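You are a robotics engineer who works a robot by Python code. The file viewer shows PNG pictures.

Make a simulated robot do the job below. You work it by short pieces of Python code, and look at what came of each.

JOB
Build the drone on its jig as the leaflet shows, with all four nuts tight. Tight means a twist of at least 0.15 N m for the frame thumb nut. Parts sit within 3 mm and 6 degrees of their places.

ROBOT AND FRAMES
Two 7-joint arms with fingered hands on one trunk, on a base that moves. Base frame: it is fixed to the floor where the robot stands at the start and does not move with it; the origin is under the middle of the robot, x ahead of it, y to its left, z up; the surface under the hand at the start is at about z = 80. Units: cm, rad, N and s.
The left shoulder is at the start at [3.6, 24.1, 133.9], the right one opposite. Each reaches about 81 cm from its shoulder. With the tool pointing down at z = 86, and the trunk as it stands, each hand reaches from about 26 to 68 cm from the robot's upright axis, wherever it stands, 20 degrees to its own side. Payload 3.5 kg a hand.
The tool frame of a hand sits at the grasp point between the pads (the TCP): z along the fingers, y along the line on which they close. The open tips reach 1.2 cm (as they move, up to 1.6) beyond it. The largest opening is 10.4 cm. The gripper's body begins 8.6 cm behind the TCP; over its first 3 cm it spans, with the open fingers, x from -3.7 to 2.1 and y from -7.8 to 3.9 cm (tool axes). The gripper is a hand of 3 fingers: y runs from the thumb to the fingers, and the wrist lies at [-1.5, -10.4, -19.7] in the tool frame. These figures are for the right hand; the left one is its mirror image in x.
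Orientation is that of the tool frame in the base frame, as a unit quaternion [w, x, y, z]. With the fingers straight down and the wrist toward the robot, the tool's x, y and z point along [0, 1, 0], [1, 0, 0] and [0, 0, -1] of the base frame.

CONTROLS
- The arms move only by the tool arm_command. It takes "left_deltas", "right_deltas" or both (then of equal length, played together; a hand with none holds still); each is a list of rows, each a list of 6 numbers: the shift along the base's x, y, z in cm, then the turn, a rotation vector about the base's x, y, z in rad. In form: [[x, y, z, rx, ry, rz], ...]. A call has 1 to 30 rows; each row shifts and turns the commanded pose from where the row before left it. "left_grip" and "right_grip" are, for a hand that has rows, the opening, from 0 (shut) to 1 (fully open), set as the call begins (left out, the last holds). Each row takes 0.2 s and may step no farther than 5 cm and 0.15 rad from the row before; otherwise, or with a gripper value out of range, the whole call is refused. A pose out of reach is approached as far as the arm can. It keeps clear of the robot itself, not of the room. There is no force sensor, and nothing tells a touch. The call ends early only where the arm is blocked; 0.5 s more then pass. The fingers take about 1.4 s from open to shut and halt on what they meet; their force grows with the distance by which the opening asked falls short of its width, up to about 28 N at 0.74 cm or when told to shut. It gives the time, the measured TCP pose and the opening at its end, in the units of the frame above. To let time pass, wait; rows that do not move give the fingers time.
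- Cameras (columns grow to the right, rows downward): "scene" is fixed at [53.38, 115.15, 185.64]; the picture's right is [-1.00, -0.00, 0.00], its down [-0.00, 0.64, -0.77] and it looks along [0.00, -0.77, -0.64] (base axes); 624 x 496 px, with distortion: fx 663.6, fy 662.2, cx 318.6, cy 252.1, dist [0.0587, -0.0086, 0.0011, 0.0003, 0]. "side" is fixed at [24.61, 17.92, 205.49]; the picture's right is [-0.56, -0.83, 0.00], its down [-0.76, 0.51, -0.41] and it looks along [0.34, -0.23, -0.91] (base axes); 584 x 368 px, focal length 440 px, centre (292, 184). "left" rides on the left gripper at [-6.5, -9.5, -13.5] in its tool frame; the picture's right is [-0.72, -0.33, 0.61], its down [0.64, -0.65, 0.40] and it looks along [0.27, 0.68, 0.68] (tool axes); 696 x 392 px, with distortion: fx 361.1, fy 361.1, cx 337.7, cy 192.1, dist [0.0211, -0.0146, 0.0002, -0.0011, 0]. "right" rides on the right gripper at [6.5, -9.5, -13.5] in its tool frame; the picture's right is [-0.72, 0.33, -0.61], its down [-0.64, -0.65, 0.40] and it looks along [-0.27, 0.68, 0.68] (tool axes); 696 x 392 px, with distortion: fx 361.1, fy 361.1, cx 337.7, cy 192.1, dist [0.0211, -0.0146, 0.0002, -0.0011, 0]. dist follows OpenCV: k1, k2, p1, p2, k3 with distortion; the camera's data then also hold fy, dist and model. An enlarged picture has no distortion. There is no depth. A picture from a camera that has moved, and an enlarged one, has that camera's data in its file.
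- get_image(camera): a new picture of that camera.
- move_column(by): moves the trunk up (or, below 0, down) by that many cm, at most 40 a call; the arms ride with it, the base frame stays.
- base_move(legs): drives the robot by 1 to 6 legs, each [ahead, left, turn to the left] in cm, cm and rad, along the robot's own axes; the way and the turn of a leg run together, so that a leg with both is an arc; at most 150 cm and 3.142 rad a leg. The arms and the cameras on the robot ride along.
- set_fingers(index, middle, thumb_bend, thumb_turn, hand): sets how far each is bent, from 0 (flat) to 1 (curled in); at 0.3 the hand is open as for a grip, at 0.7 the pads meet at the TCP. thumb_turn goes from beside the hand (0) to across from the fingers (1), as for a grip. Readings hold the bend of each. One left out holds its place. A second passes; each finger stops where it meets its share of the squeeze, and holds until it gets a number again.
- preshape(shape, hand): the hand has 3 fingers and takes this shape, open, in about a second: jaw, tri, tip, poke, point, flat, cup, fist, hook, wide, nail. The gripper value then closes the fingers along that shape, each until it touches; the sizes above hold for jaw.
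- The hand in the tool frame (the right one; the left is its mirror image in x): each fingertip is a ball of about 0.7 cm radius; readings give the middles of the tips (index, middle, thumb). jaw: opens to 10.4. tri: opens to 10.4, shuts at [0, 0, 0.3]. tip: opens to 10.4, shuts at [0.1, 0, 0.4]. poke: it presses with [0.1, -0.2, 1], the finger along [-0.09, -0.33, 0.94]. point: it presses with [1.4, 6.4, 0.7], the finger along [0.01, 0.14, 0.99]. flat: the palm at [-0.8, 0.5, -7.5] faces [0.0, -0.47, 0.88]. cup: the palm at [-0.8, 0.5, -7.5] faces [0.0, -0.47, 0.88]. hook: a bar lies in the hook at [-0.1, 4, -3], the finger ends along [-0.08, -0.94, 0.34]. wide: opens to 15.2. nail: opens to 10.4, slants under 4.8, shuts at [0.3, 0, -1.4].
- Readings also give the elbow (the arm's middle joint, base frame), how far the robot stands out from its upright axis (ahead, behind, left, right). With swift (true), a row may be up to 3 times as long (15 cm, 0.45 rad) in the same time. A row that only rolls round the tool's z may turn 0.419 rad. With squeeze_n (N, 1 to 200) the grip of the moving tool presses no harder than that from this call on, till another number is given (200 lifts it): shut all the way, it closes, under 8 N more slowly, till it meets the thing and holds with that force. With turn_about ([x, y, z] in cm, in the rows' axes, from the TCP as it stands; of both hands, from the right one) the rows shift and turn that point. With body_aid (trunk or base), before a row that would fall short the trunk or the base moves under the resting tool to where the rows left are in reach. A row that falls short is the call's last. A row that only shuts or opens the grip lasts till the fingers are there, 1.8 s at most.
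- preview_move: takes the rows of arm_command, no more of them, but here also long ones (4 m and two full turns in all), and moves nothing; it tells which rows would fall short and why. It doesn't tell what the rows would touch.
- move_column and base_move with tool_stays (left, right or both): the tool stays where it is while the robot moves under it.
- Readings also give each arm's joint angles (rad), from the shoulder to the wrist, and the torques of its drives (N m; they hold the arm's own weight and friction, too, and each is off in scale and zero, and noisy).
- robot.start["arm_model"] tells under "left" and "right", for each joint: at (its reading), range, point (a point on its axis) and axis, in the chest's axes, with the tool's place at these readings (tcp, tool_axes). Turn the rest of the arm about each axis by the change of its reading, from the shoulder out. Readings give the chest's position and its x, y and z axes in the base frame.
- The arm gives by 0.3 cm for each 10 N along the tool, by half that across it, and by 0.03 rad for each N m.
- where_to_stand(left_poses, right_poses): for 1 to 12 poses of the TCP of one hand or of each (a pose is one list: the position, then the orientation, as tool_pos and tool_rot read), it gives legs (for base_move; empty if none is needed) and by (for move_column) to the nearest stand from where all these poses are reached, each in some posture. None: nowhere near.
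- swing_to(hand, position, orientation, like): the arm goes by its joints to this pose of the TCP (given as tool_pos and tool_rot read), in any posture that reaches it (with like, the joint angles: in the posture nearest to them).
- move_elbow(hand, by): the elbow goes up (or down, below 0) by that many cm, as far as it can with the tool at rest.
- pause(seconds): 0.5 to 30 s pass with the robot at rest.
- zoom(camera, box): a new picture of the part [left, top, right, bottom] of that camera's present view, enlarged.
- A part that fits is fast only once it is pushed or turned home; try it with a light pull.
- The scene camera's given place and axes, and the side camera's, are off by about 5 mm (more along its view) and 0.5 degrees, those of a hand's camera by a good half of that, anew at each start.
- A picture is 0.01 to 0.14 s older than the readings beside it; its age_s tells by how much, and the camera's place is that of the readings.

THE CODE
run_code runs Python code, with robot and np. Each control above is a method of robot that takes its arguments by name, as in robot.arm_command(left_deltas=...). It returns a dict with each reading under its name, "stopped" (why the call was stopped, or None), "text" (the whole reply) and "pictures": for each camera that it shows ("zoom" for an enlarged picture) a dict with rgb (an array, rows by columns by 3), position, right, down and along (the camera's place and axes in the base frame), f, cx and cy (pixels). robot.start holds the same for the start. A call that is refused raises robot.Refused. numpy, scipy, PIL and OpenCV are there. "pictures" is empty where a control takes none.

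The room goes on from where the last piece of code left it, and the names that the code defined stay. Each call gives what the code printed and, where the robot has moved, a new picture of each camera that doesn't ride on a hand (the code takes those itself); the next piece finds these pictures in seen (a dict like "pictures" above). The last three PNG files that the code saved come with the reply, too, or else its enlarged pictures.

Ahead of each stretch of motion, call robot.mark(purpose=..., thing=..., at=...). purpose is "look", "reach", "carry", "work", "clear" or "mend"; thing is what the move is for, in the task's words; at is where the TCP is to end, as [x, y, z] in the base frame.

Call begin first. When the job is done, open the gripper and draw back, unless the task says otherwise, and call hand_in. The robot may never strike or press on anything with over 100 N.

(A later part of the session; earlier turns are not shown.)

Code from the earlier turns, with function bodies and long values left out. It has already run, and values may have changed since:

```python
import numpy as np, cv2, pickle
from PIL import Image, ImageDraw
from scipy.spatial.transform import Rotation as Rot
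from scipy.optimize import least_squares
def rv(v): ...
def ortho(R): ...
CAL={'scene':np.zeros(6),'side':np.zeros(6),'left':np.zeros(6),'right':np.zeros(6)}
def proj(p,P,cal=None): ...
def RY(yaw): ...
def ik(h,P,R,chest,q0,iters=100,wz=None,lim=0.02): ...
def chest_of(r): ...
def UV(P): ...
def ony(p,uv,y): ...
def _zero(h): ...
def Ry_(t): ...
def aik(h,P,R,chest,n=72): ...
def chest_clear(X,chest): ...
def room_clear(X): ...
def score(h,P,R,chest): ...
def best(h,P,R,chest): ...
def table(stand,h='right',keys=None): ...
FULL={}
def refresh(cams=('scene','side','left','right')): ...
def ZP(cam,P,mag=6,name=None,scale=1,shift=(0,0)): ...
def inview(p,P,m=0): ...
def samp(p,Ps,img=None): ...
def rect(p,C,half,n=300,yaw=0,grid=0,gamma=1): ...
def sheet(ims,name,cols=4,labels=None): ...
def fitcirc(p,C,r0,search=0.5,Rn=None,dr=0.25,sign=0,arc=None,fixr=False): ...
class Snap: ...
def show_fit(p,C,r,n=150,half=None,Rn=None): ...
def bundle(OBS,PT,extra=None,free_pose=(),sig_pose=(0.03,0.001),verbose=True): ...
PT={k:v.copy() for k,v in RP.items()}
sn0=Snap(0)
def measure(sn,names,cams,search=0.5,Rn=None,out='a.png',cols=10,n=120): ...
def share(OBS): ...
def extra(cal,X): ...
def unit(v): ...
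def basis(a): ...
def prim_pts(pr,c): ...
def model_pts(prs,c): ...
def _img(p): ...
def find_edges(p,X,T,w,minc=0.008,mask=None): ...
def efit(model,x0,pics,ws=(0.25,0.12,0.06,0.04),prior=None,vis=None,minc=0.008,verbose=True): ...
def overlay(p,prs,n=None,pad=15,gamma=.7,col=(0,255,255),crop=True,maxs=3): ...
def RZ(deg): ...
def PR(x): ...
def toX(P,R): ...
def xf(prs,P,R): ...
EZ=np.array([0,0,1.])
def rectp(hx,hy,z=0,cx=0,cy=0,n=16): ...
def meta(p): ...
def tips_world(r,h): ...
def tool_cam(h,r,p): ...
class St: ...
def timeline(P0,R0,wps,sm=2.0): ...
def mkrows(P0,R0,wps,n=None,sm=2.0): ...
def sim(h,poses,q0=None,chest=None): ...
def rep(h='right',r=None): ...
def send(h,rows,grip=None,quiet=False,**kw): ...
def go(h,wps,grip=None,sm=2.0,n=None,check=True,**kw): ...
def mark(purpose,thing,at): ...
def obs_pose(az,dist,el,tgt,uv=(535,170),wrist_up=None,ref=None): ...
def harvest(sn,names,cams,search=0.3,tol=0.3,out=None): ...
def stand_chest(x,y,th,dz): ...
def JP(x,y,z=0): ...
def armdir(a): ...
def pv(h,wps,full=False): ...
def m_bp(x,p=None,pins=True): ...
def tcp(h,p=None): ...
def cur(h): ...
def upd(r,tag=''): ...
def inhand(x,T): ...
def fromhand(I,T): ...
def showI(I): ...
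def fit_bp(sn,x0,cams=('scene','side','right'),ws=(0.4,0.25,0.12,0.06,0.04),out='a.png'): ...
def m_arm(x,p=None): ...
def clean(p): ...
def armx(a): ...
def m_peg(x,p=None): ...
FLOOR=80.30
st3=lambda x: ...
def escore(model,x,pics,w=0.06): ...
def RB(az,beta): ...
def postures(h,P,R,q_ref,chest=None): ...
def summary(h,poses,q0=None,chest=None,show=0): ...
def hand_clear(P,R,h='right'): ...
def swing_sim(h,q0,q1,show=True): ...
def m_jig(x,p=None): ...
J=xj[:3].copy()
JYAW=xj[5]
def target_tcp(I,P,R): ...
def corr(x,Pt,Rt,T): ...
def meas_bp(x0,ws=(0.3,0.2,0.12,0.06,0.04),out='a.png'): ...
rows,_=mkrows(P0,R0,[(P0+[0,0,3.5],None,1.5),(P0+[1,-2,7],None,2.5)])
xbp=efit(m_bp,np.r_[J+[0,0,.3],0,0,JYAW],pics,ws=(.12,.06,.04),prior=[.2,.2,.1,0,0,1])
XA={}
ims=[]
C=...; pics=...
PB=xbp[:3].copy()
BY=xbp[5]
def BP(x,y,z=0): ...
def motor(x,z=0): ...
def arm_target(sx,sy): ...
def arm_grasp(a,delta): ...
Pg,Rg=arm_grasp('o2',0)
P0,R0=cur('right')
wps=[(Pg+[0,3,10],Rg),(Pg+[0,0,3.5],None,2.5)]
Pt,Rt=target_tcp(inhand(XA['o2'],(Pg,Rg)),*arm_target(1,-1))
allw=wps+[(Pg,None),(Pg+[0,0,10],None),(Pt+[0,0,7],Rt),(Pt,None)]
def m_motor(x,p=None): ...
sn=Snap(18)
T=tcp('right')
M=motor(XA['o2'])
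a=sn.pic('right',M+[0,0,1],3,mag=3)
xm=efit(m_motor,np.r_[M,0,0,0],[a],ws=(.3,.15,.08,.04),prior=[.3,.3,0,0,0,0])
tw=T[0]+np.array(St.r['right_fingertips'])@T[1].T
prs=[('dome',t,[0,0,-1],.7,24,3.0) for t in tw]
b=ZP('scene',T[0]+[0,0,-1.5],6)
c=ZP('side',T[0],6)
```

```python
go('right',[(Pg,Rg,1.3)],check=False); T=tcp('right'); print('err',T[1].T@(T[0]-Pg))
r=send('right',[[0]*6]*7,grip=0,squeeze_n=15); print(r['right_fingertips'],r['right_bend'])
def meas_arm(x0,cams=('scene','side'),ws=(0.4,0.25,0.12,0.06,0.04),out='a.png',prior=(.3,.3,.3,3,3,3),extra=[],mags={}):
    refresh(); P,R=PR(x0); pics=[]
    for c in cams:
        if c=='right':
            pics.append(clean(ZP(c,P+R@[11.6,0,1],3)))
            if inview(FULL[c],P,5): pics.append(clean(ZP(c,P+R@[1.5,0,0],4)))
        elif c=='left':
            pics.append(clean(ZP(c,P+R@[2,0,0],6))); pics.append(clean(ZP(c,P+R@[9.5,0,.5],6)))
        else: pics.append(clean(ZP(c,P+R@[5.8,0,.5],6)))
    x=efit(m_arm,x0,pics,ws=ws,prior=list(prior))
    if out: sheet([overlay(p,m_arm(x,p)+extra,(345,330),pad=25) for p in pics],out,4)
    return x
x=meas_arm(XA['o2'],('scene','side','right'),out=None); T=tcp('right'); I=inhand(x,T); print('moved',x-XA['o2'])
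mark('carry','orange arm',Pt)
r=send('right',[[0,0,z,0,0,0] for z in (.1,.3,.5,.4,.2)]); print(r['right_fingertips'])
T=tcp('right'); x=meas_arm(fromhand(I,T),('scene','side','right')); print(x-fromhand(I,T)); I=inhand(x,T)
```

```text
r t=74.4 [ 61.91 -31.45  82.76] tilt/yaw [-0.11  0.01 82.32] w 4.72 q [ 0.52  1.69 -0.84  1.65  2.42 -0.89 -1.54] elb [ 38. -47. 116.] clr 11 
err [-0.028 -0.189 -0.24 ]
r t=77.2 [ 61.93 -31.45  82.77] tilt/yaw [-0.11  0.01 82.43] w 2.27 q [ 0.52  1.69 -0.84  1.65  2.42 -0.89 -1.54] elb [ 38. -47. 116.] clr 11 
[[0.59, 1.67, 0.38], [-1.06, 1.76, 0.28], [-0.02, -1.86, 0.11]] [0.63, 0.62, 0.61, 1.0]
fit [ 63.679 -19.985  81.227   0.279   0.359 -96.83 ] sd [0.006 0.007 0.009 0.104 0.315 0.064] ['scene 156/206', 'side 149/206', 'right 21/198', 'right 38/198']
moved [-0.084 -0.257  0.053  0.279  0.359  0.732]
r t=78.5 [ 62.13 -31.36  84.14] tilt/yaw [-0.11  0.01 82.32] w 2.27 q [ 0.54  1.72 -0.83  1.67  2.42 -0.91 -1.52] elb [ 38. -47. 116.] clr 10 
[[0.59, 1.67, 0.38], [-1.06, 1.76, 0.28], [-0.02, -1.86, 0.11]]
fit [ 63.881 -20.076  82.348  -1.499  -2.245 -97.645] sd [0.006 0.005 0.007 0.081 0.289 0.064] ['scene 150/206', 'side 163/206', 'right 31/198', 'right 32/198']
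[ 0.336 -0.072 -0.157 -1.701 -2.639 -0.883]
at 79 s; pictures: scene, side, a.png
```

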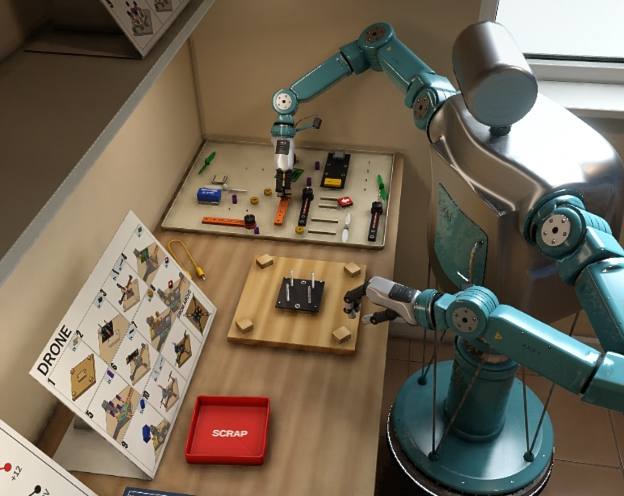

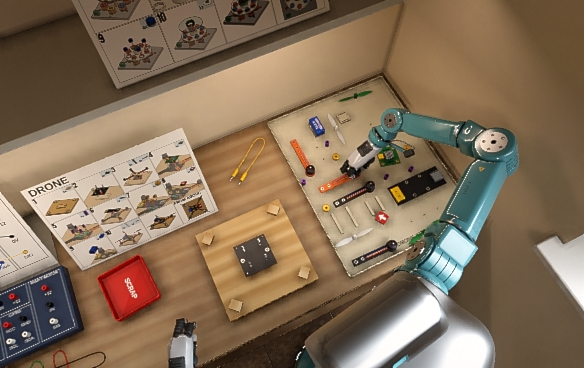

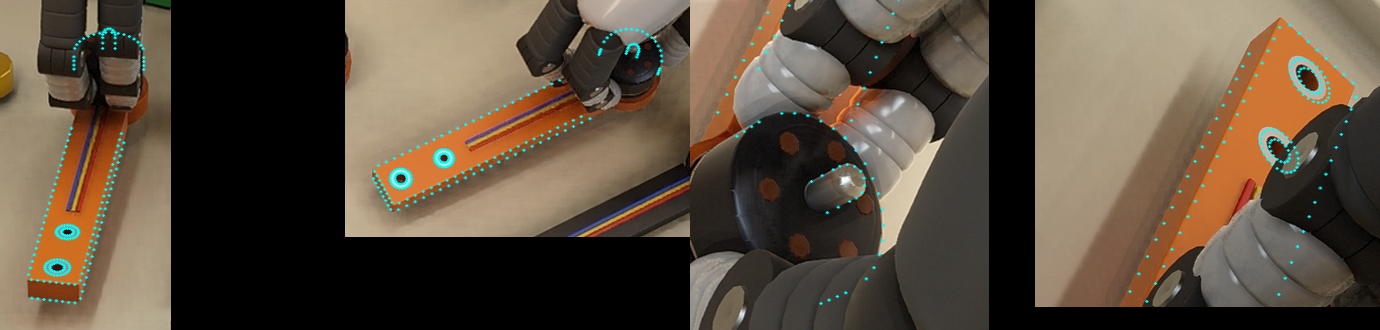

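```python
lib8=r'''
def campose(p,cal=None):
    if '_R' not in p: p['_R']=ortho(np.array([p['right'],p['down'],p['along']],float).T)
    R=p['_R']; c=np.array(p['position'],float); k=(cal or CAL)[p['cam']]
    if 'dcal' in p and cal is None: k=k+p['dcal']
    return R@rv(k[3:]), c+R@k[:3]
DC={'left':np.zeros(6),'right':np.zeros(6)}
def register(pics,prs,ws=(0.25,0.12,0.06,0.04),sig=(0.06,0.0025),init=None,verbose=False):
    """shift the pose of pictures of one camera and one resting state onto fixed things"""
    d0=np.zeros(6) if init is None else np.array(init); d=d0.copy(); sg=np.repeat(sig,3)
    for w in ws:
        D=[]
        for p in pics:
            p['dcal']=d; X,T=model_pts(prs,campose(p)[1]); e,nn,ok,sc=find_edges(p,X,T,w); D.append((p,X[ok],e[ok],nn[ok],sc[ok]))
        def res(y):
            r=[]
            for p,X,e,nn,sc in D: p['dcal']=y; r.append(((proj(p,X)-e)*nn).sum(1)/sc/np.hypot(0.35/sc,max(0.008,w/8)))
            z=(y-d0)/sg; r.append(np.sign(z)*np.sqrt(np.expm1(np.minimum(z*z,40)))); return np.concatenate(r)
        f=least_squares(res,d,loss='cauchy',x_scale=sg,max_nfev=30); d=f.x
    for p in pics: p['dcal']=d
    n=int((np.abs(f.fun[:-6])<1.5).sum())
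    if verbose: print('reg',pics[0]['cam'],d.round(4),n,'/',len(f.fun)-6)
    return d
def studs(z0=0.3,which=((1,1),(1,-1),(-1,1),(-1,-1)),n=14):
    o=[]
    for a,b in which: o+=[('cyl',BP(a*2.4,b*2.4,z0),BP(a*2.4,b*2.4,4.55),.24,n),('dome',BP(a*2.4,b*2.4,4.59),EZ,.24,8)]
    return o
'''
open('lib8.py','w').write(lib8); exec(lib8)
def static_plate(): return m_bp(np.r_[PB,0,0,BY])
def meas_arm_j(x0,ws=(0.4,0.25,0.12,0.06,0.04),out='a.png',cams=('scene','side','left','right'),static=None,prior=(.3,.3,.3,3,3,3)):
    refresh(); P,R=PR(x0); pics=[]; static=static or static_plate()
    for c in cams:
        if c in('left','right'):
            ps=[clean(ZP(c,P+R@[1.5,0,-.5],6 if c=='left' else 4))] if inview(FULL[c],P,5) else []
            if c=='left': ps.append(clean(ZP(c,P+R@[9,0,.5],6)))
            ref=[ZP(c,PB+[0,0,2],4 if c=='left' else 2.5)]
            if not ps: continue
            DC[c]=register(ref+ps[:1],static,init=DC[c] if c=='left' else None,verbose=True)
            for p in ps: p['dcal']=DC[c]
            pics+=ps
        else: pics.append(clean(ZP(c,P+R@[5.8,0,.5],6)))
    x=efit(m_arm,x0,pics,ws=ws,prior=list(prior))
    if out: sheet([overlay(p,m_arm(x,p)+studs(3.0),(460,330),pad=15) for p in pics],out,3)
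    return x
Pa,Ra=arm_target(1,-1); Pt,Rt=target_tcp(I,Pa,Ra); P0,R0=T
wps=[(P0+[0,1,6],None,3),(Pt+[-1,-6,9],Rt),(Pt+[0,0,8],None,3),(Pt+[0,0,5.9],None,1.2)]
go('right',wps); print(St.r['right_fingertips'])
T=tcp('right'); x=meas_arm_j(fromhand(I,T)); print('off',x-toX(Pa,Ra),' slip',x-fromhand(I,T)); I=inhand(x,T)
```

```text
r t=81.6 [66.39 -4.01 91.92] tilt/yaw [ -0.34   2.54 125.64] w 2.13 q [ 1.25  0.69 -0.76  1.36  1.74 -1.78 -1.22] elb [ 54. -28. 104.] clr 18 
[[0.41, 1.57, 0.36], [-1.1, 1.75, 0.42], [0.07, -1.86, 0.36]]
reg left [ 0.032 -0.04  -0.008 -0.002 -0.002 -0.   ] 236 / 318
reg right [-0.042 -0.044  0.065  0.     0.002  0.001] 323 / 448
fit [ 59.802   5.425  90.375  -1.484   1.82  -54.035] sd [0.003 0.004 0.003 0.133 0.148 0.038] ['scene 164/206', 'side 159/206', 'left 125/206', 'left 94/206', 'right 92/198']
off [ 0.179 -0.005  6.014 -1.484  1.82  -0.262]  slip [-0.076 -0.031 -0.013 -1.53   1.84   0.292]
at 82 s; pictures: scene, side, a.png
```

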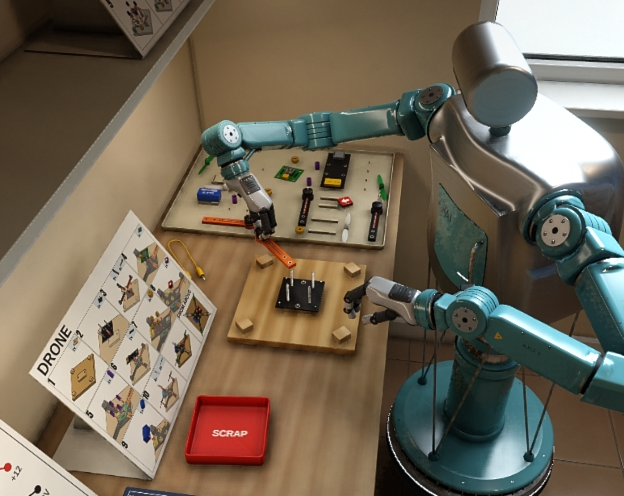

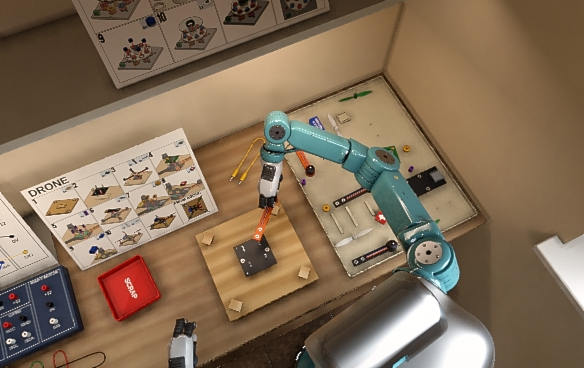

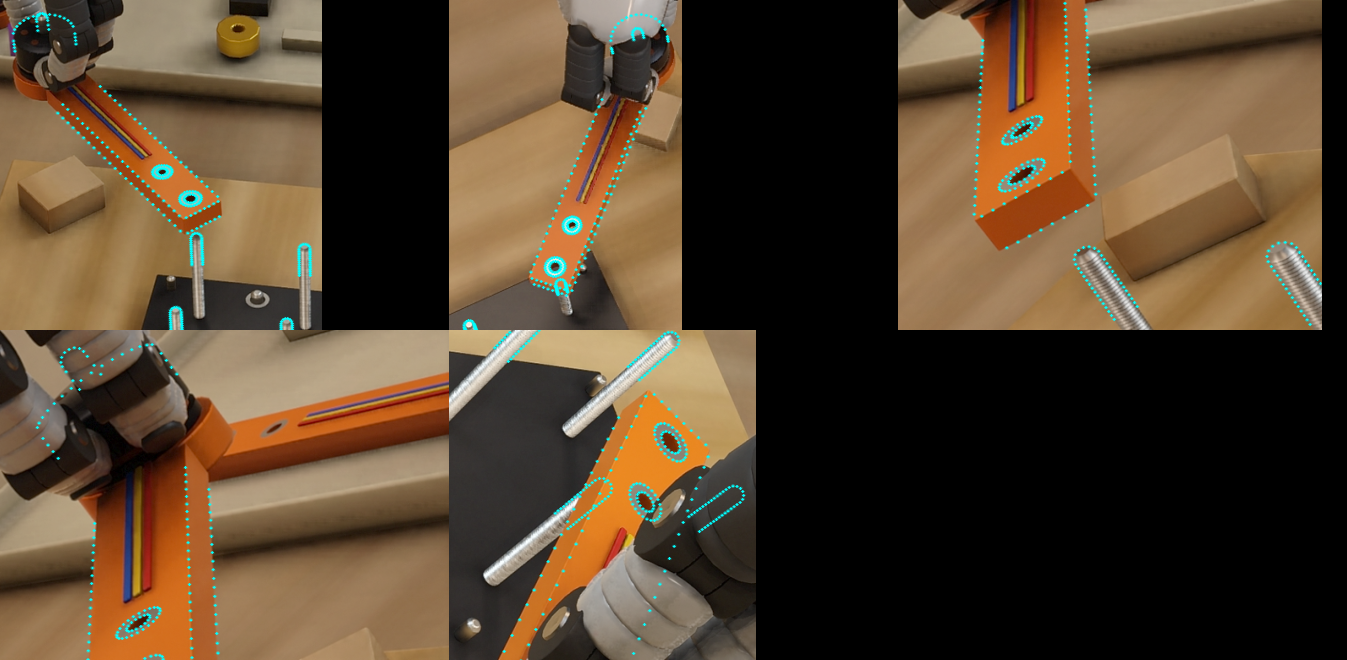

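```python
def step(h,Pt,Rt,T,n=3,**kw):
    """small straight move, n rows"""
    d=np.r_[Pt-T[0],Rot.from_matrix(Rt@T[1].T).as_rotvec()]; w={1:[1],2:[.6,.4],3:[.35,.45,.2]}.get(n) or np.diff((1-np.cos(np.linspace(0,np.pi,n+1)))/2)
    return send(h,[[float(v) for v in d*k] for k in w],**kw)
Pt,Rt=corr(x,Pa+[0,0,5.1],Ra,T); step('right',Pt,Rt,T)
T=tcp('right'); x=meas_arm_j(fromhand(I,T),ws=(.2,.12,.06,.04),out=None); print('off',x-toX(Pa,Ra),' slip',x-fromhand(I,T)); I=inhand(x,T)
```

```text
r t=82.7 [66.2 -4.  91. ] tilt/yaw [  0.66   0.94 126.36] w 2.13 q [ 1.21  0.71 -0.75  1.4   1.74 -1.74 -1.25] elb [ 53. -29. 103.] clr 17 
reg left [ 0.015 -0.071  0.004 -0.002 -0.001 -0.   ] 258 / 340
reg right [-0.059  0.121  0.089 -0.001  0.003 -0.   ] 310 / 448
fit [ 59.577   5.328  89.41   -0.185   0.087 -53.536] sd [0.004 0.004 0.003 0.139 0.17  0.04 ] ['scene 175/206', 'side 162/206', 'left 136/206', 'left 90/206', 'right 73/198']
off [-0.047 -0.101  5.049 -0.185  0.087  0.236]  slip [ 0.192 -0.004 -0.076 -0.006 -0.168 -0.078]
at 83 s; pictures: scene, side, 469_zoom.png, 470_zoom.png, 471_zoom.png
```

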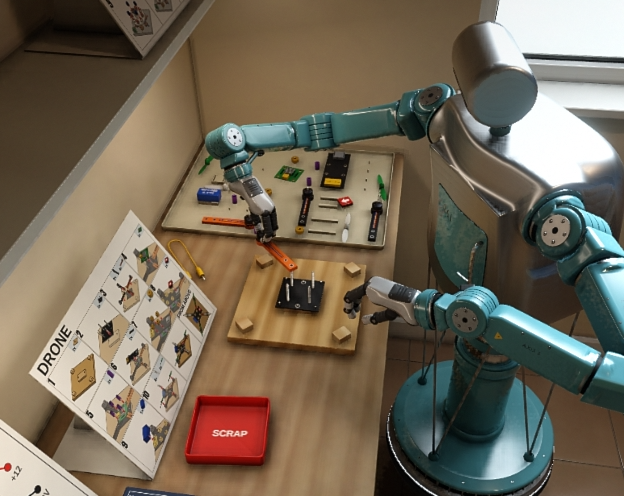

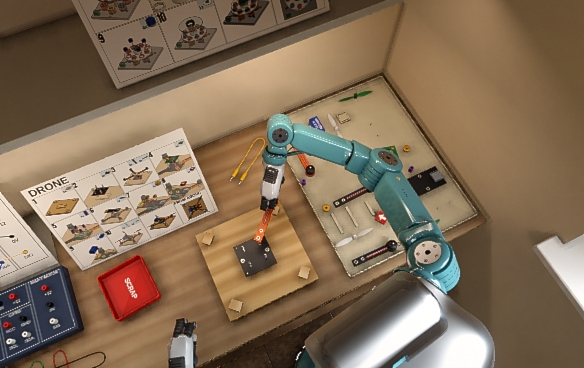

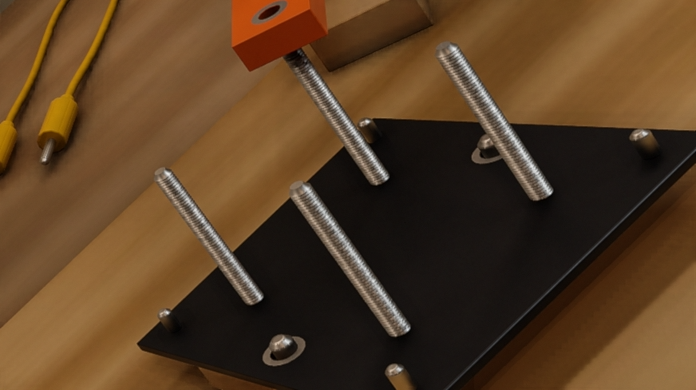

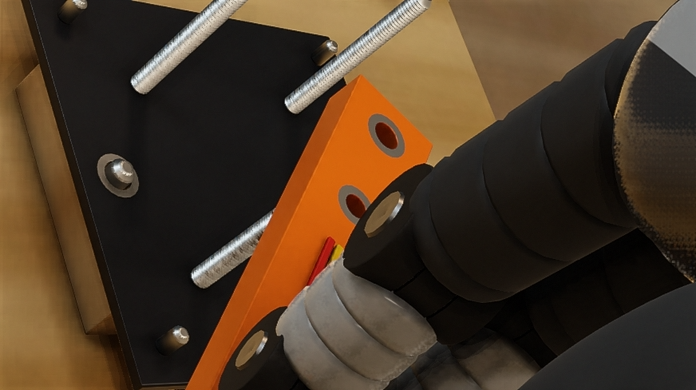

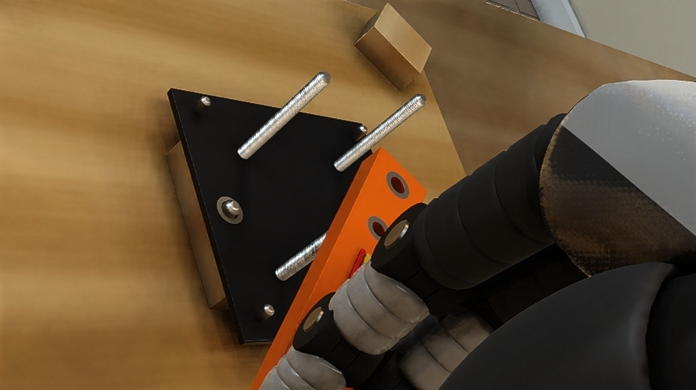

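```python
def dummy(): Image.new('RGB',(8,8)).save('z.png')
send('right',[[.047,.10,-.03,0,0,0],[0,0,-.1,0,0,0],[0,0,-.2,0,0,0],[0,0,-.3,0,0,0],[0,0,-.35,0,0,0],[0,0,-.3,0,0,0]])
x=meas_arm_j(x+[.047,.1,-1.28,0,0,0],ws=(.4,.2,.12,.06,.04),cams=('scene','side','left')); print('off',x-toX(Pa,Ra))
```

```text
r t=84.3 [66.06 -3.79 89.73] tilt/yaw [  0.98   1.05 126.25] w 2.16 q [ 1.19  0.7  -0.75  1.4   1.72 -1.72 -1.26] elb [ 53. -29. 102.] clr 16 
reg left [ 0.013 -0.07   0.013 -0.003 -0.001  0.   ] 280 / 383
fit [ 59.719   5.449  88.117   3.365  -4.402 -53.37 ] sd [0.009 0.008 0.009 0.18  0.226 0.073] ['scene 38/206', 'side 94/206', 'left 21/206', 'left 28/206']
off [ 0.096  0.02   3.756  3.365 -4.402  0.402]
at 84 s; pictures: scene, side, a.png
```

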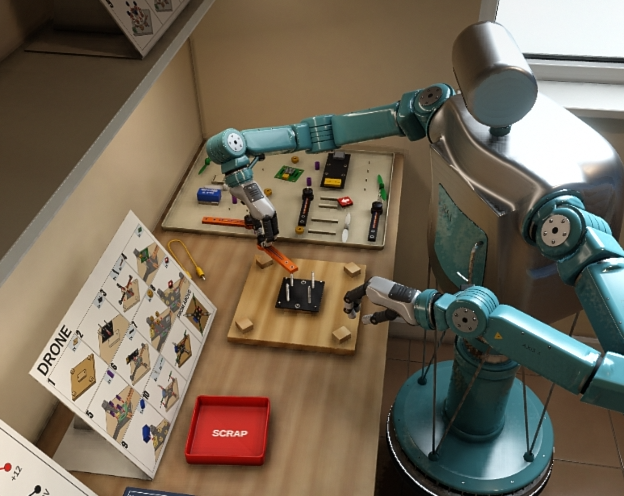

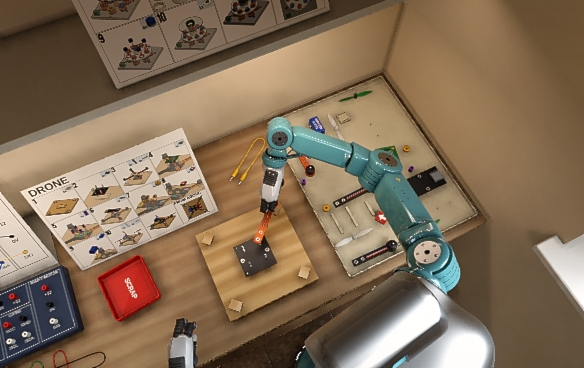

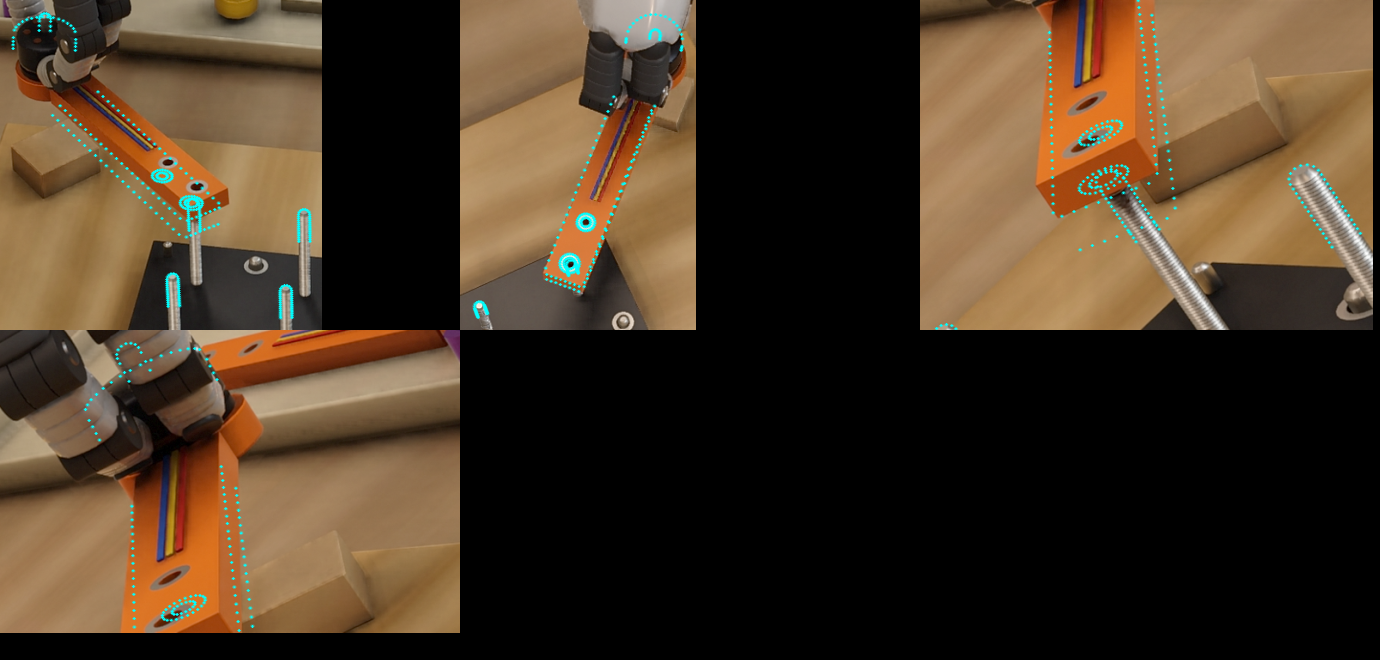

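```python
def pitch_x(P,R,deg): return toX(P,R@rv([0,np.radians(deg),0]))
x=meas_arm_j(pitch_x(Pa+[-.1,.1,4.8],Ra,5),ws=(.3,.2,.12,.06,.04)); print('off',x-toX(Pa,Ra)); P_,R_=PR(x); print('hole bottom vs stud tip',P_+R_@[0,0,-.9]-BP(2.4,-2.4,4.83))
a=ZP('left',BP(2.4,-2.4,4.6),6); uv=proj(a,BP(2.4,-2.4,4.6)).astype(int)
Image.fromarray(a['rgb'][uv[1]-70:uv[1]+70,uv[0]-120:uv[0]+160]).resize((840,420),Image.BICUBIC).save('b.png')
```

```text
reg left [ 0.025 -0.073  0.017 -0.003 -0.001  0.   ] 253 / 351
reg right [-0.098  0.065 -0.022  0.002  0.003 -0.001] 271 / 409
fit [ 59.438   5.563  89.16    3.239   2.771 -53.488] sd [0.004 0.004 0.003 0.143 0.172 0.034] ['scene 157/206', 'side 157/206', 'left 117/206', 'left 105/206', 'right 73/198']
off [-0.185  0.134  4.799  3.239  2.771  0.284]
hole bottom vs stud tip [-0.229  0.184 -0.029]
at 84 s; pictures: a.png, b.png
```

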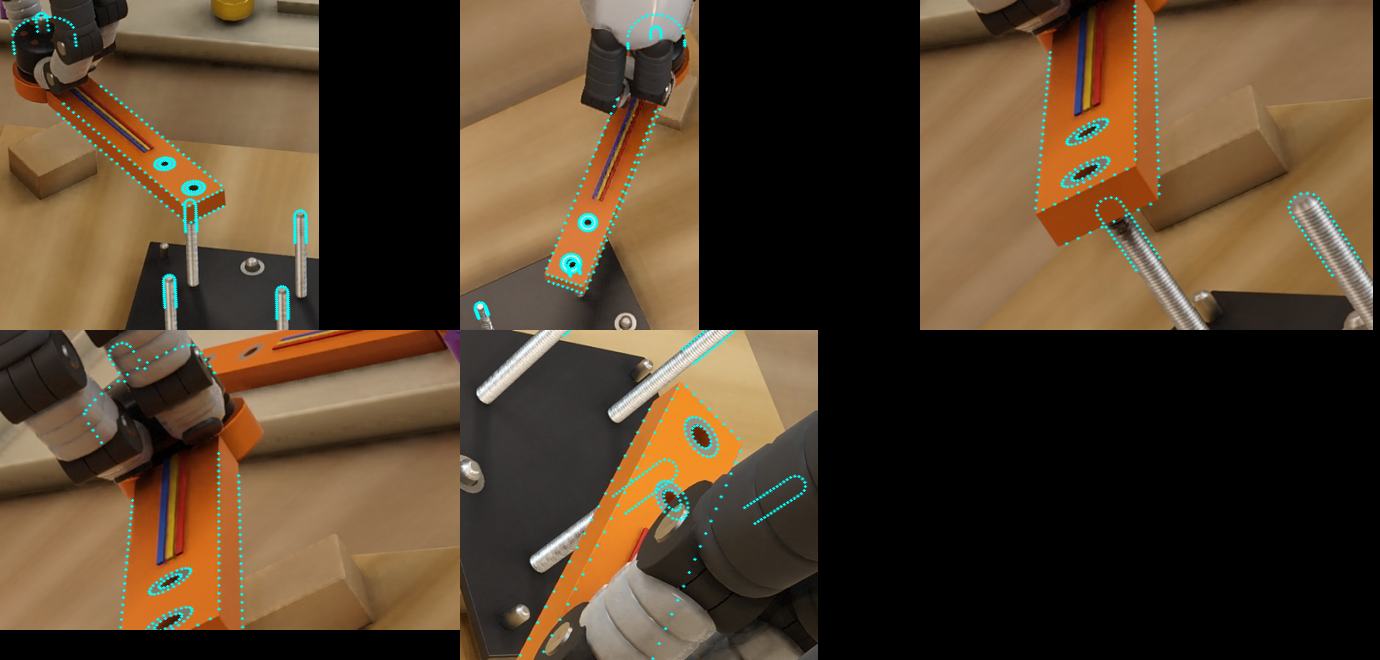

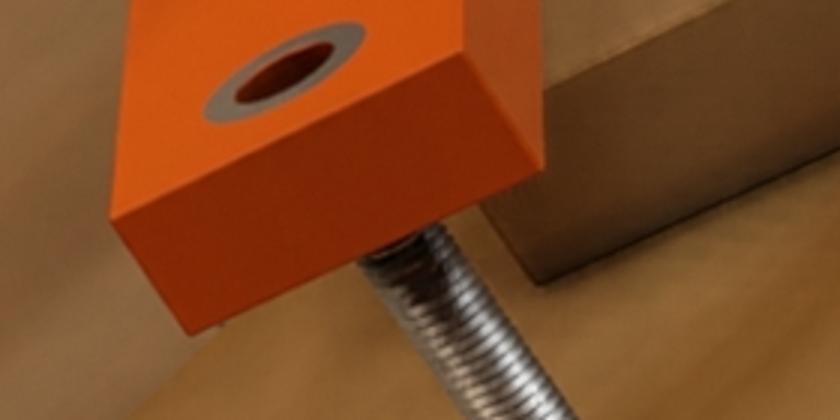

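```python
def tq(): return np.array(St.r['right_joint angles'])
q_=tq(); x_=x.copy()
send('right',[[.08,-.055,.15,0,0,0],[.08,-.055,.15,0,0,0],[.04,-.03,0,0,0,0]]); print(tq()-q_)
def multi(model,cands,pics):
    return max(cands,key=lambda c:escore(model,c,pics,0.1))
refresh(); pics=[clean(ZP('scene',PR(x)[0]+[3,-3,0],6)),clean(ZP('left',PR(x)[0],6))]; pics[1]['dcal']=DC['left']
x0=multi(m_arm,[pitch_x(Pa+[dx,dy,z],Ra,(z-4.2)*4.9) for z in np.arange(4.0,5.3,.15) for dx,dy in((0,0),(-.12,.1))],pics)
x=meas_arm_j(x0,ws=(.25,.12,.06,.04),cams=('scene','side','left')); print('off',x-toX(Pa,Ra)); P_,R_=PR(x); print('hole bottom vs stud tip',P_+R_@[0,0,-.9]-BP(2.4,-2.4,4.83),'motor moved',motor(x,1)-motor(x_,1))
```

```text
r t=85.1 [66.3  -4.   89.95] tilt/yaw [  0.77   0.97 126.25] w 2.15 q [ 1.2   0.7  -0.75  1.38  1.72 -1.73 -1.27] elb [ 53. -29. 103.] clr 17 
[ 0.009 -0.001  0.    -0.012 -0.001 -0.009 -0.007]
reg left [ 0.027 -0.063  0.015 -0.002 -0.001  0.   ] 256 / 366
fit [ 59.733   5.401  88.646   0.97    0.016 -53.525] sd [0.005 0.006 0.005 0.15  0.175 0.041] ['scene 142/206', 'side 157/206', 'left 131/206', 'left 92/206']
off [ 0.11  -0.029  4.285  0.97   0.016  0.248]
hole bottom vs stud tip [ 0.11  -0.014 -0.545] motor moved [ 0.262 -0.15   0.189]
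at 85 s; pictures: scene, side, a.png
```

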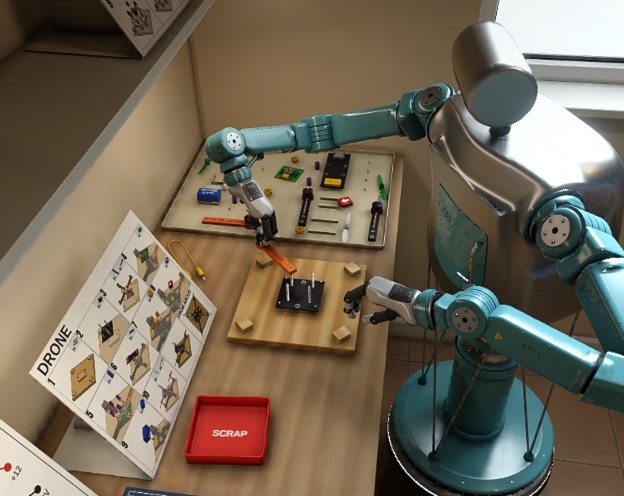

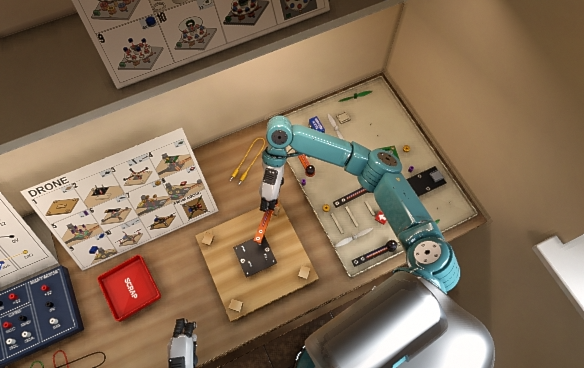

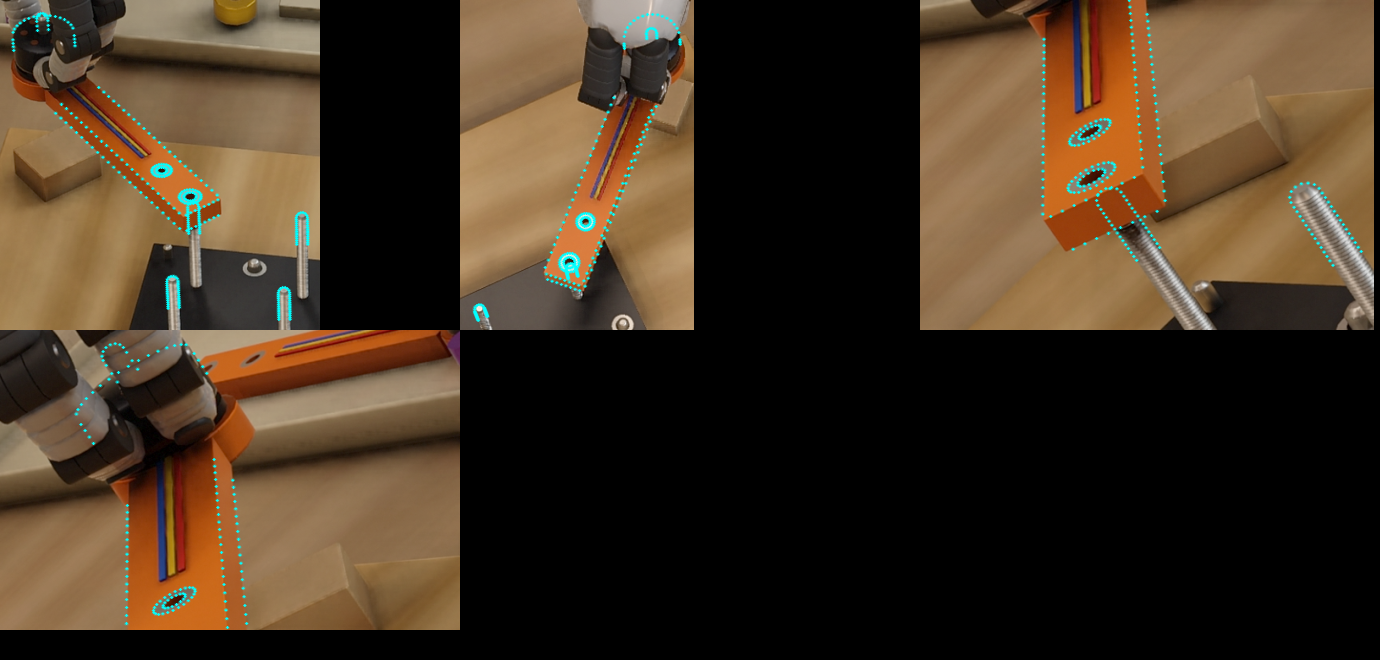

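```python
x_=x.copy()
send('right',[[0,0,z,0,0,0] for z in (-.2,-.4,-.5,-.5,-.5,-.4,-.2)])
def arm_on_stud(Pa,Ra,zexp,cams=('scene','side','left'),**kw):
    refresh(); pics=[clean(ZP('scene',Pa+Ra@[4,0,zexp],6)),clean(ZP('left',Pa+[0,0,zexp],6))]; pics[1]['dcal']=DC['left']
    x0=multi(m_arm,[pitch_x(Pa+[0,0,zexp+dz+e],Ra,dz*4.9) for dz in np.arange(-.2,1.7,.15) for e in(-.12,.12)],pics)
    x=meas_arm_j(x0,ws=(.25,.12,.06,.04),cams=cams,**kw); P_,R_=PR(x); d=Ra.T@(P_-Pa); r_=toX(np.zeros(3),Ra.T@R_)[3:]
    print('along,across,height',d,'roll,pitch,yaw',r_); return x
x=arm_on_stud(Pa,Ra,1.55)
```

```text
r t=87.0 [66.41 -4.13 87.17] tilt/yaw [  0.77   0.97 126.25] w 2.12 q [ 1.15  0.7  -0.76  1.36  1.7  -1.69 -1.32] elb [ 53. -29. 101.] clr 15 
reg left [ 0.07  -0.11  -0.096 -0.007 -0.005 -0.002] 325 / 422
fit [ 59.589   5.325  85.888   0.558  -0.678 -52.492] sd [0.006 0.007 0.007 0.141 0.158 0.039] ['scene 144/206', 'side 32/206', 'left 59/206', 'left 57/206']
along,across,height [ 0.064 -0.09   1.526] roll,pitch,yaw [0.876 0.049 1.28 ]
at 87 s; pictures: scene, side, a.png
```

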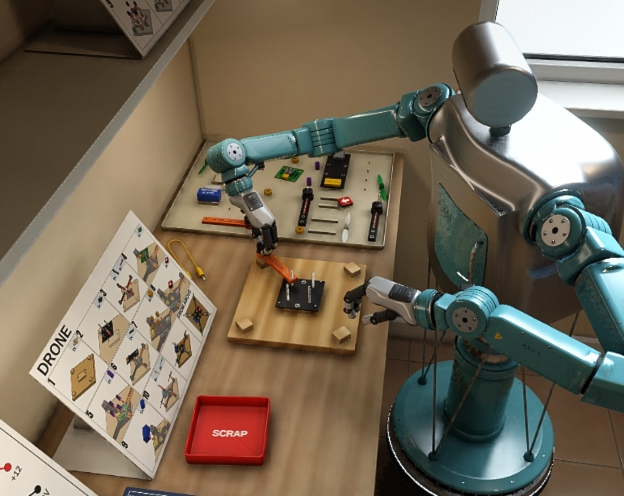

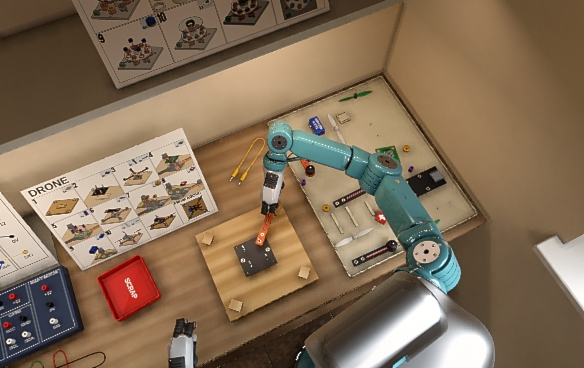

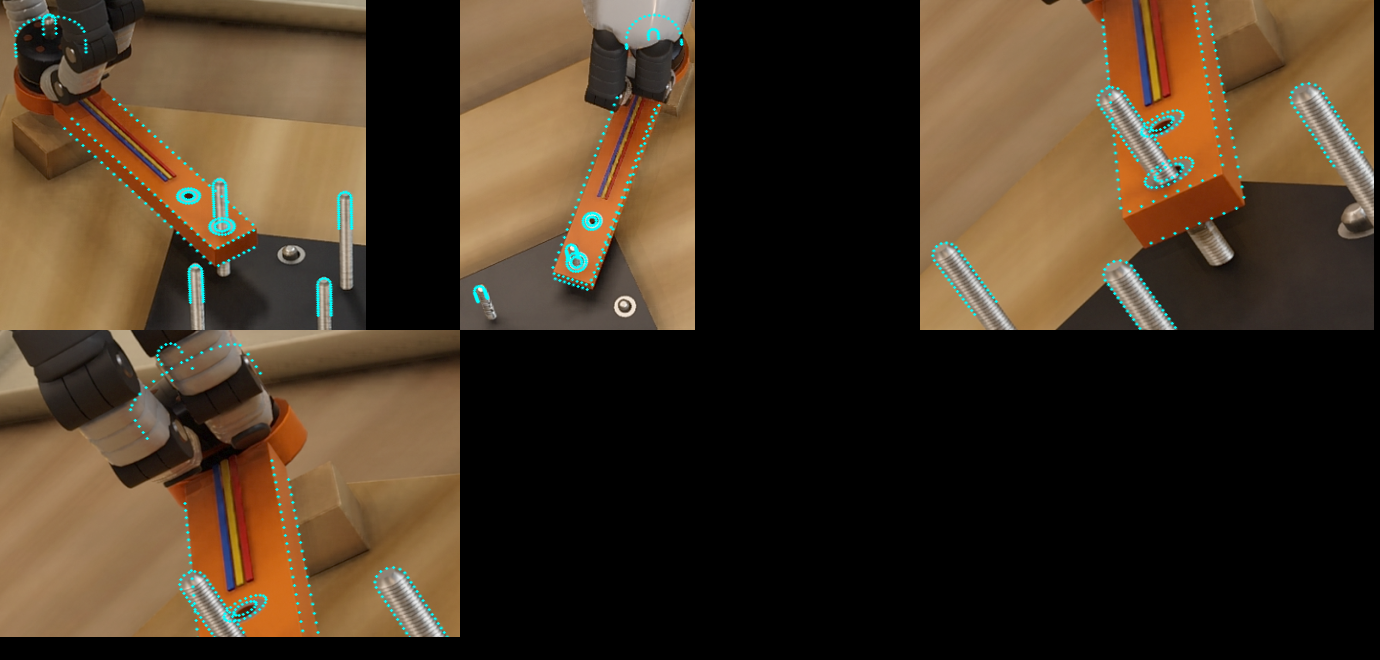

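```python
def refit_plate(ws=(.2,.12,.06,.04),prior=(.2,.2,.03,.3,.3,1),verbose=True):
    refresh(('scene','side')); C=PB+[0,0,2.5]; pics=[ZP('scene',C,6),ZP('side',C,6)]
    return efit(m_bp,np.r_[PB,0,0,BY],pics,ws=ws,prior=list(prior),verbose=verbose)
xp_=refit_plate(); print(xp_-np.r_[PB,0,0,BY])
x=meas_arm_j(x,ws=(.25,.12,.06,.04),cams=('scene','side'),out=None); print(Ra.T@(x[:3]-Pa),x[3:]-toX(Pa,Ra)[3:]); dummy()
```

```text
fit [57.603  8.066 83.465 -0.053 -0.112 -9.195] sd [0.004 0.005 0.008 0.079 0.093 0.054] ['scene 262/304', 'side 172/304']
[-0.015 -0.101  0.004 -0.053 -0.112 -0.423]
fit [ 59.597   5.212  85.8     0.075   0.7   -52.765] sd [0.005 0.007 0.01  0.231 0.275 0.065] ['scene 168/206', 'side 152/206']
[ 0.16  -0.149  1.439] [0.075 0.7   1.008]
at 87 s; pictures: z.png
```

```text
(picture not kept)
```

```python
send('right',[[0,.09,-.15,0,0,-.003],[0,.06,-.3,0,0,-.003],[0,0,-.35,0,0,0],[0,0,-.35,0,0,0],[0,0,-.3,0,0,0],[0,0,-.15,0,0,0]])
xp_=refit_plate(); print(xp_-np.r_[PB,0,0,BY])
x=arm_on_stud(Pa,Ra,0.0)
```

```text
r t=88.8 [66.5  -3.93 85.83] tilt/yaw [  0.98   0.68 125.89] w 2.21 q [ 1.14  0.7  -0.79  1.35  1.7  -1.65 -1.34] elb [ 52. -29. 101.] clr 15 
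fit [57.618  8.069 83.458 -0.063 -0.115 -8.996] sd [0.004 0.005 0.008 0.077 0.086 0.054] ['scene 263/304', 'side 189/304']
[ 0.    -0.098 -0.003 -0.063 -0.115 -0.224]
reg left [ 0.004 -0.04  -0.057 -0.004 -0.003 -0.001] 335 / 438
fit [ 59.62    5.31   84.431   2.091  -1.359 -52.641] sd [0.007 0.007 0.007 0.184 0.235 0.065] ['scene 134/206', 'side 117/206', 'left 38/206', 'left 34/206']
along,across,height [ 0.095 -0.073  0.07 ] roll,pitch,yaw [2.332 0.883 1.131]
at 89 s; pictures: scene, side, a.png
```

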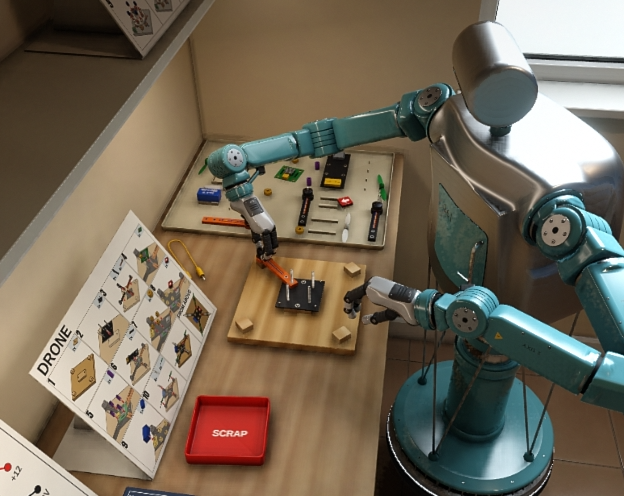

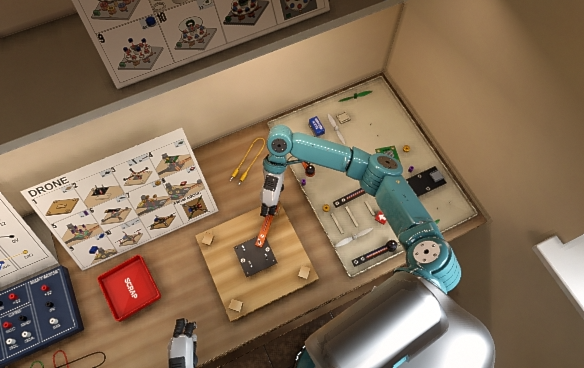

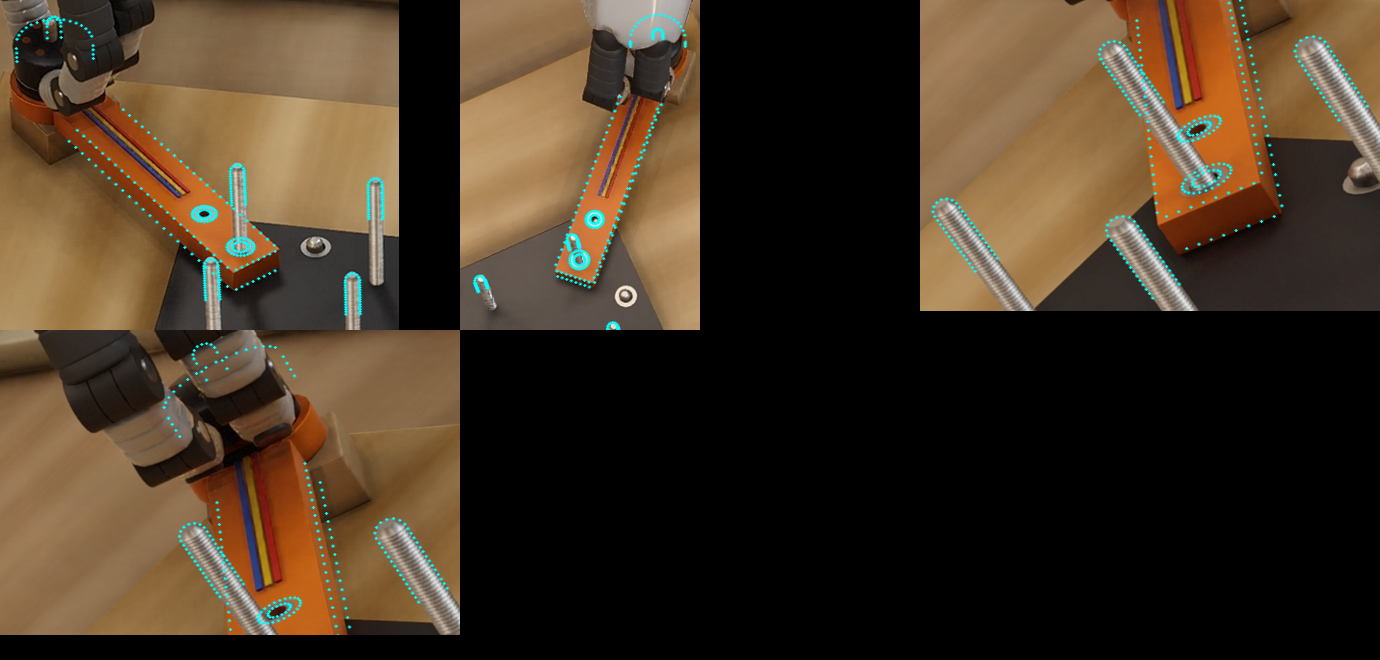

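```python
P0,R0=cur('right'); mark('clear','orange arm',P0+[0,0,7])
rows,_=mkrows(P0,R0,[(P0+[0,0,2.5],None,1.5),(P0+[0,-1,7],None,2.5)])
send('right',[[0]*6]*3+rows,grip=0.45)
def set_plate(**kw):
    global PB,BY
    xp=refit_plate(verbose=False,**kw); print('plate',(xp-np.r_[J+[0,0,.3],0,0,JYAW]).round(2)); PB=xp[:3].copy(); BY=xp[5]
set_plate(); Pa,Ra=arm_target(1,-1)
x=meas_arm_j(toX(Pa,Ra),ws=(.25,.12,.06,.04),cams=('scene','side','left'),out=None); print(Ra.T@(x[:3]-Pa),x[3:]-toX(Pa,Ra)[3:]); dummy()
def mot(sx,sy): P,R=arm_target(sx,sy); return P+R@[11.6,0,1.35]
def mt(a): return motor(XA[a],1.35)
REQ={'o1':(mt('o1'),-8),'o1J':(mot(-1,-1),37),'o1b':(mt('o1'),22),'o1Jb':(mot(-1,-1),67),'k1':(mt('k1'),-70),'k1J':(mot(1,1)+[0,0,6],63),'k1b':(mt('k1'),-96),'k1Jb':(mot(1,1)+[0,0,6],37),
 'k2':(mt('k2'),120),'k2J':(mot(-1,1)+[0,0,6],-13),'k2J0':(mot(-1,1),-13),'k2b':(mt('k2'),225),'k2Jb':(mot(-1,1)+[0,0,6],92),'k2c':(mt('k2'),-100),'k2Jc':(mot(1,1)+[0,0,6],37),
 'esc':((62.3,-44.7,81),-22),'J':(JP(0,0,7),-8),'J90':(JP(0,0,7),90),'n3':((60.8,-51,81),0),'sp1':((76.3,-30.8,82),0),'tp':((49,-45.2,81),-8),'fc':((46.8,-29.5,81),112),'w2':((46.8,-19,81),-8),'g2':((36.4,-37.2,81),-20)}
print(' '*18,' '.join('%4s'%k for k in REQ))
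for stand in [(10,0,20,-20),(4,0,20,-20),(4,2,20,-15),(2,2,25,-15),(0,3,20,-20),(4,0,20,-12),(6,2,25,-10),(2,0,25,-20)]:
    ch=stand_chest(*stand); print('%18s'%str(stand),' '.join('%4.0f'%best('right',np.array(P),RY(y),ch)[0] for P,y in REQ.values()))
```

```text
r t=92.0 [66.25 -4.85 92.66] tilt/yaw [  0.84   0.75 126.  ] w 4.65 q [ 1.24  0.74 -0.74  1.41  1.76 -1.76 -1.23] elb [ 53. -30. 104.] clr 18 
plate [ 0.01 -0.02  0.02 -0.06 -0.08 -0.51]
reg left [-0.021 -0.041  0.007 -0.002 -0.    -0.   ] 334 / 443
fit [ 59.603   5.294  84.385   0.269  -0.199 -51.902] sd [0.005 0.005 0.005 0.108 0.117 0.03 ] ['scene 170/206', 'side 167/206', 'left 116/206', 'left 104/206']
[ 0.02  -0.043  0.025] [ 0.269 -0.199  1.965]
                     o1  o1J  o1b o1Jb   k1  k1J  k1b k1Jb   k2  k2J k2J0  k2b k2Jb  k2c k2Jc  esc    J  J90   n3  sp1   tp   fc   w2   g2
  (10, 0, 20, -20)   11   -9   10   -9   11   17   11   16    9    5    4   -9   15   -9   16    9   10   18    2   10    7    9   -9   -9
   (4, 0, 20, -20)   11   -9   11   13   10   15    8   14    8    6    6    8   16   -9   14    9   11   18    2   10    7    9   -9   -9
   (4, 2, 20, -15)   11   10   11   14    9   14    8   15   10    7    7    7   17    4   15    9   11   18    2   10    7    9    8    8
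   (2, 2, 25, -15)   11   12   11   14   10   15    8   17   11    9    9    7   19    5   17    9   11   18    2   10    7    9    9    8
   (0, 3, 20, -20)   11   12   11   14   10   10    8   15   10    8    8   10   18    9   15    9   12   18    2   10    7    9    9   10
   (4, 0, 20, -12)   11   10   11   14   10    8    9   13    9    6    6    8   15    6   13    9   11   18    2   10    7    7    9    8
   (6, 2, 25, -10)   11   10   11   14   10   18   10   17   11    8    8    9   19    7   17    9   10   18    2   10    7    9    9    7
   (2, 0, 25, -20)   11   -9   11   14   11   17   10   17    9    8    8   11   19   -9   17    9   10   18    2   10    7    9   -9   -9
at 92 s; pictures: scene, side, z.png
```

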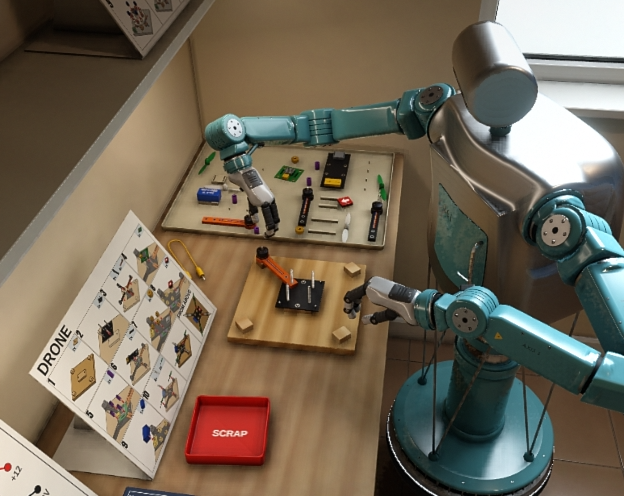

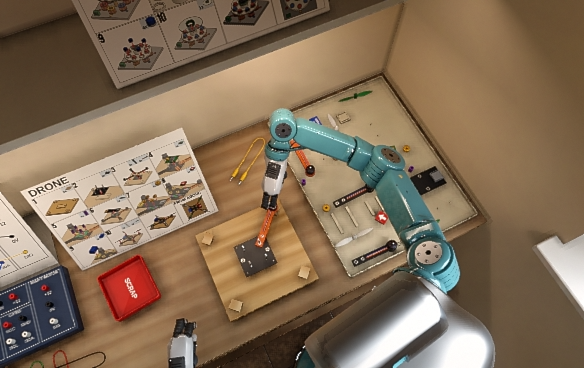

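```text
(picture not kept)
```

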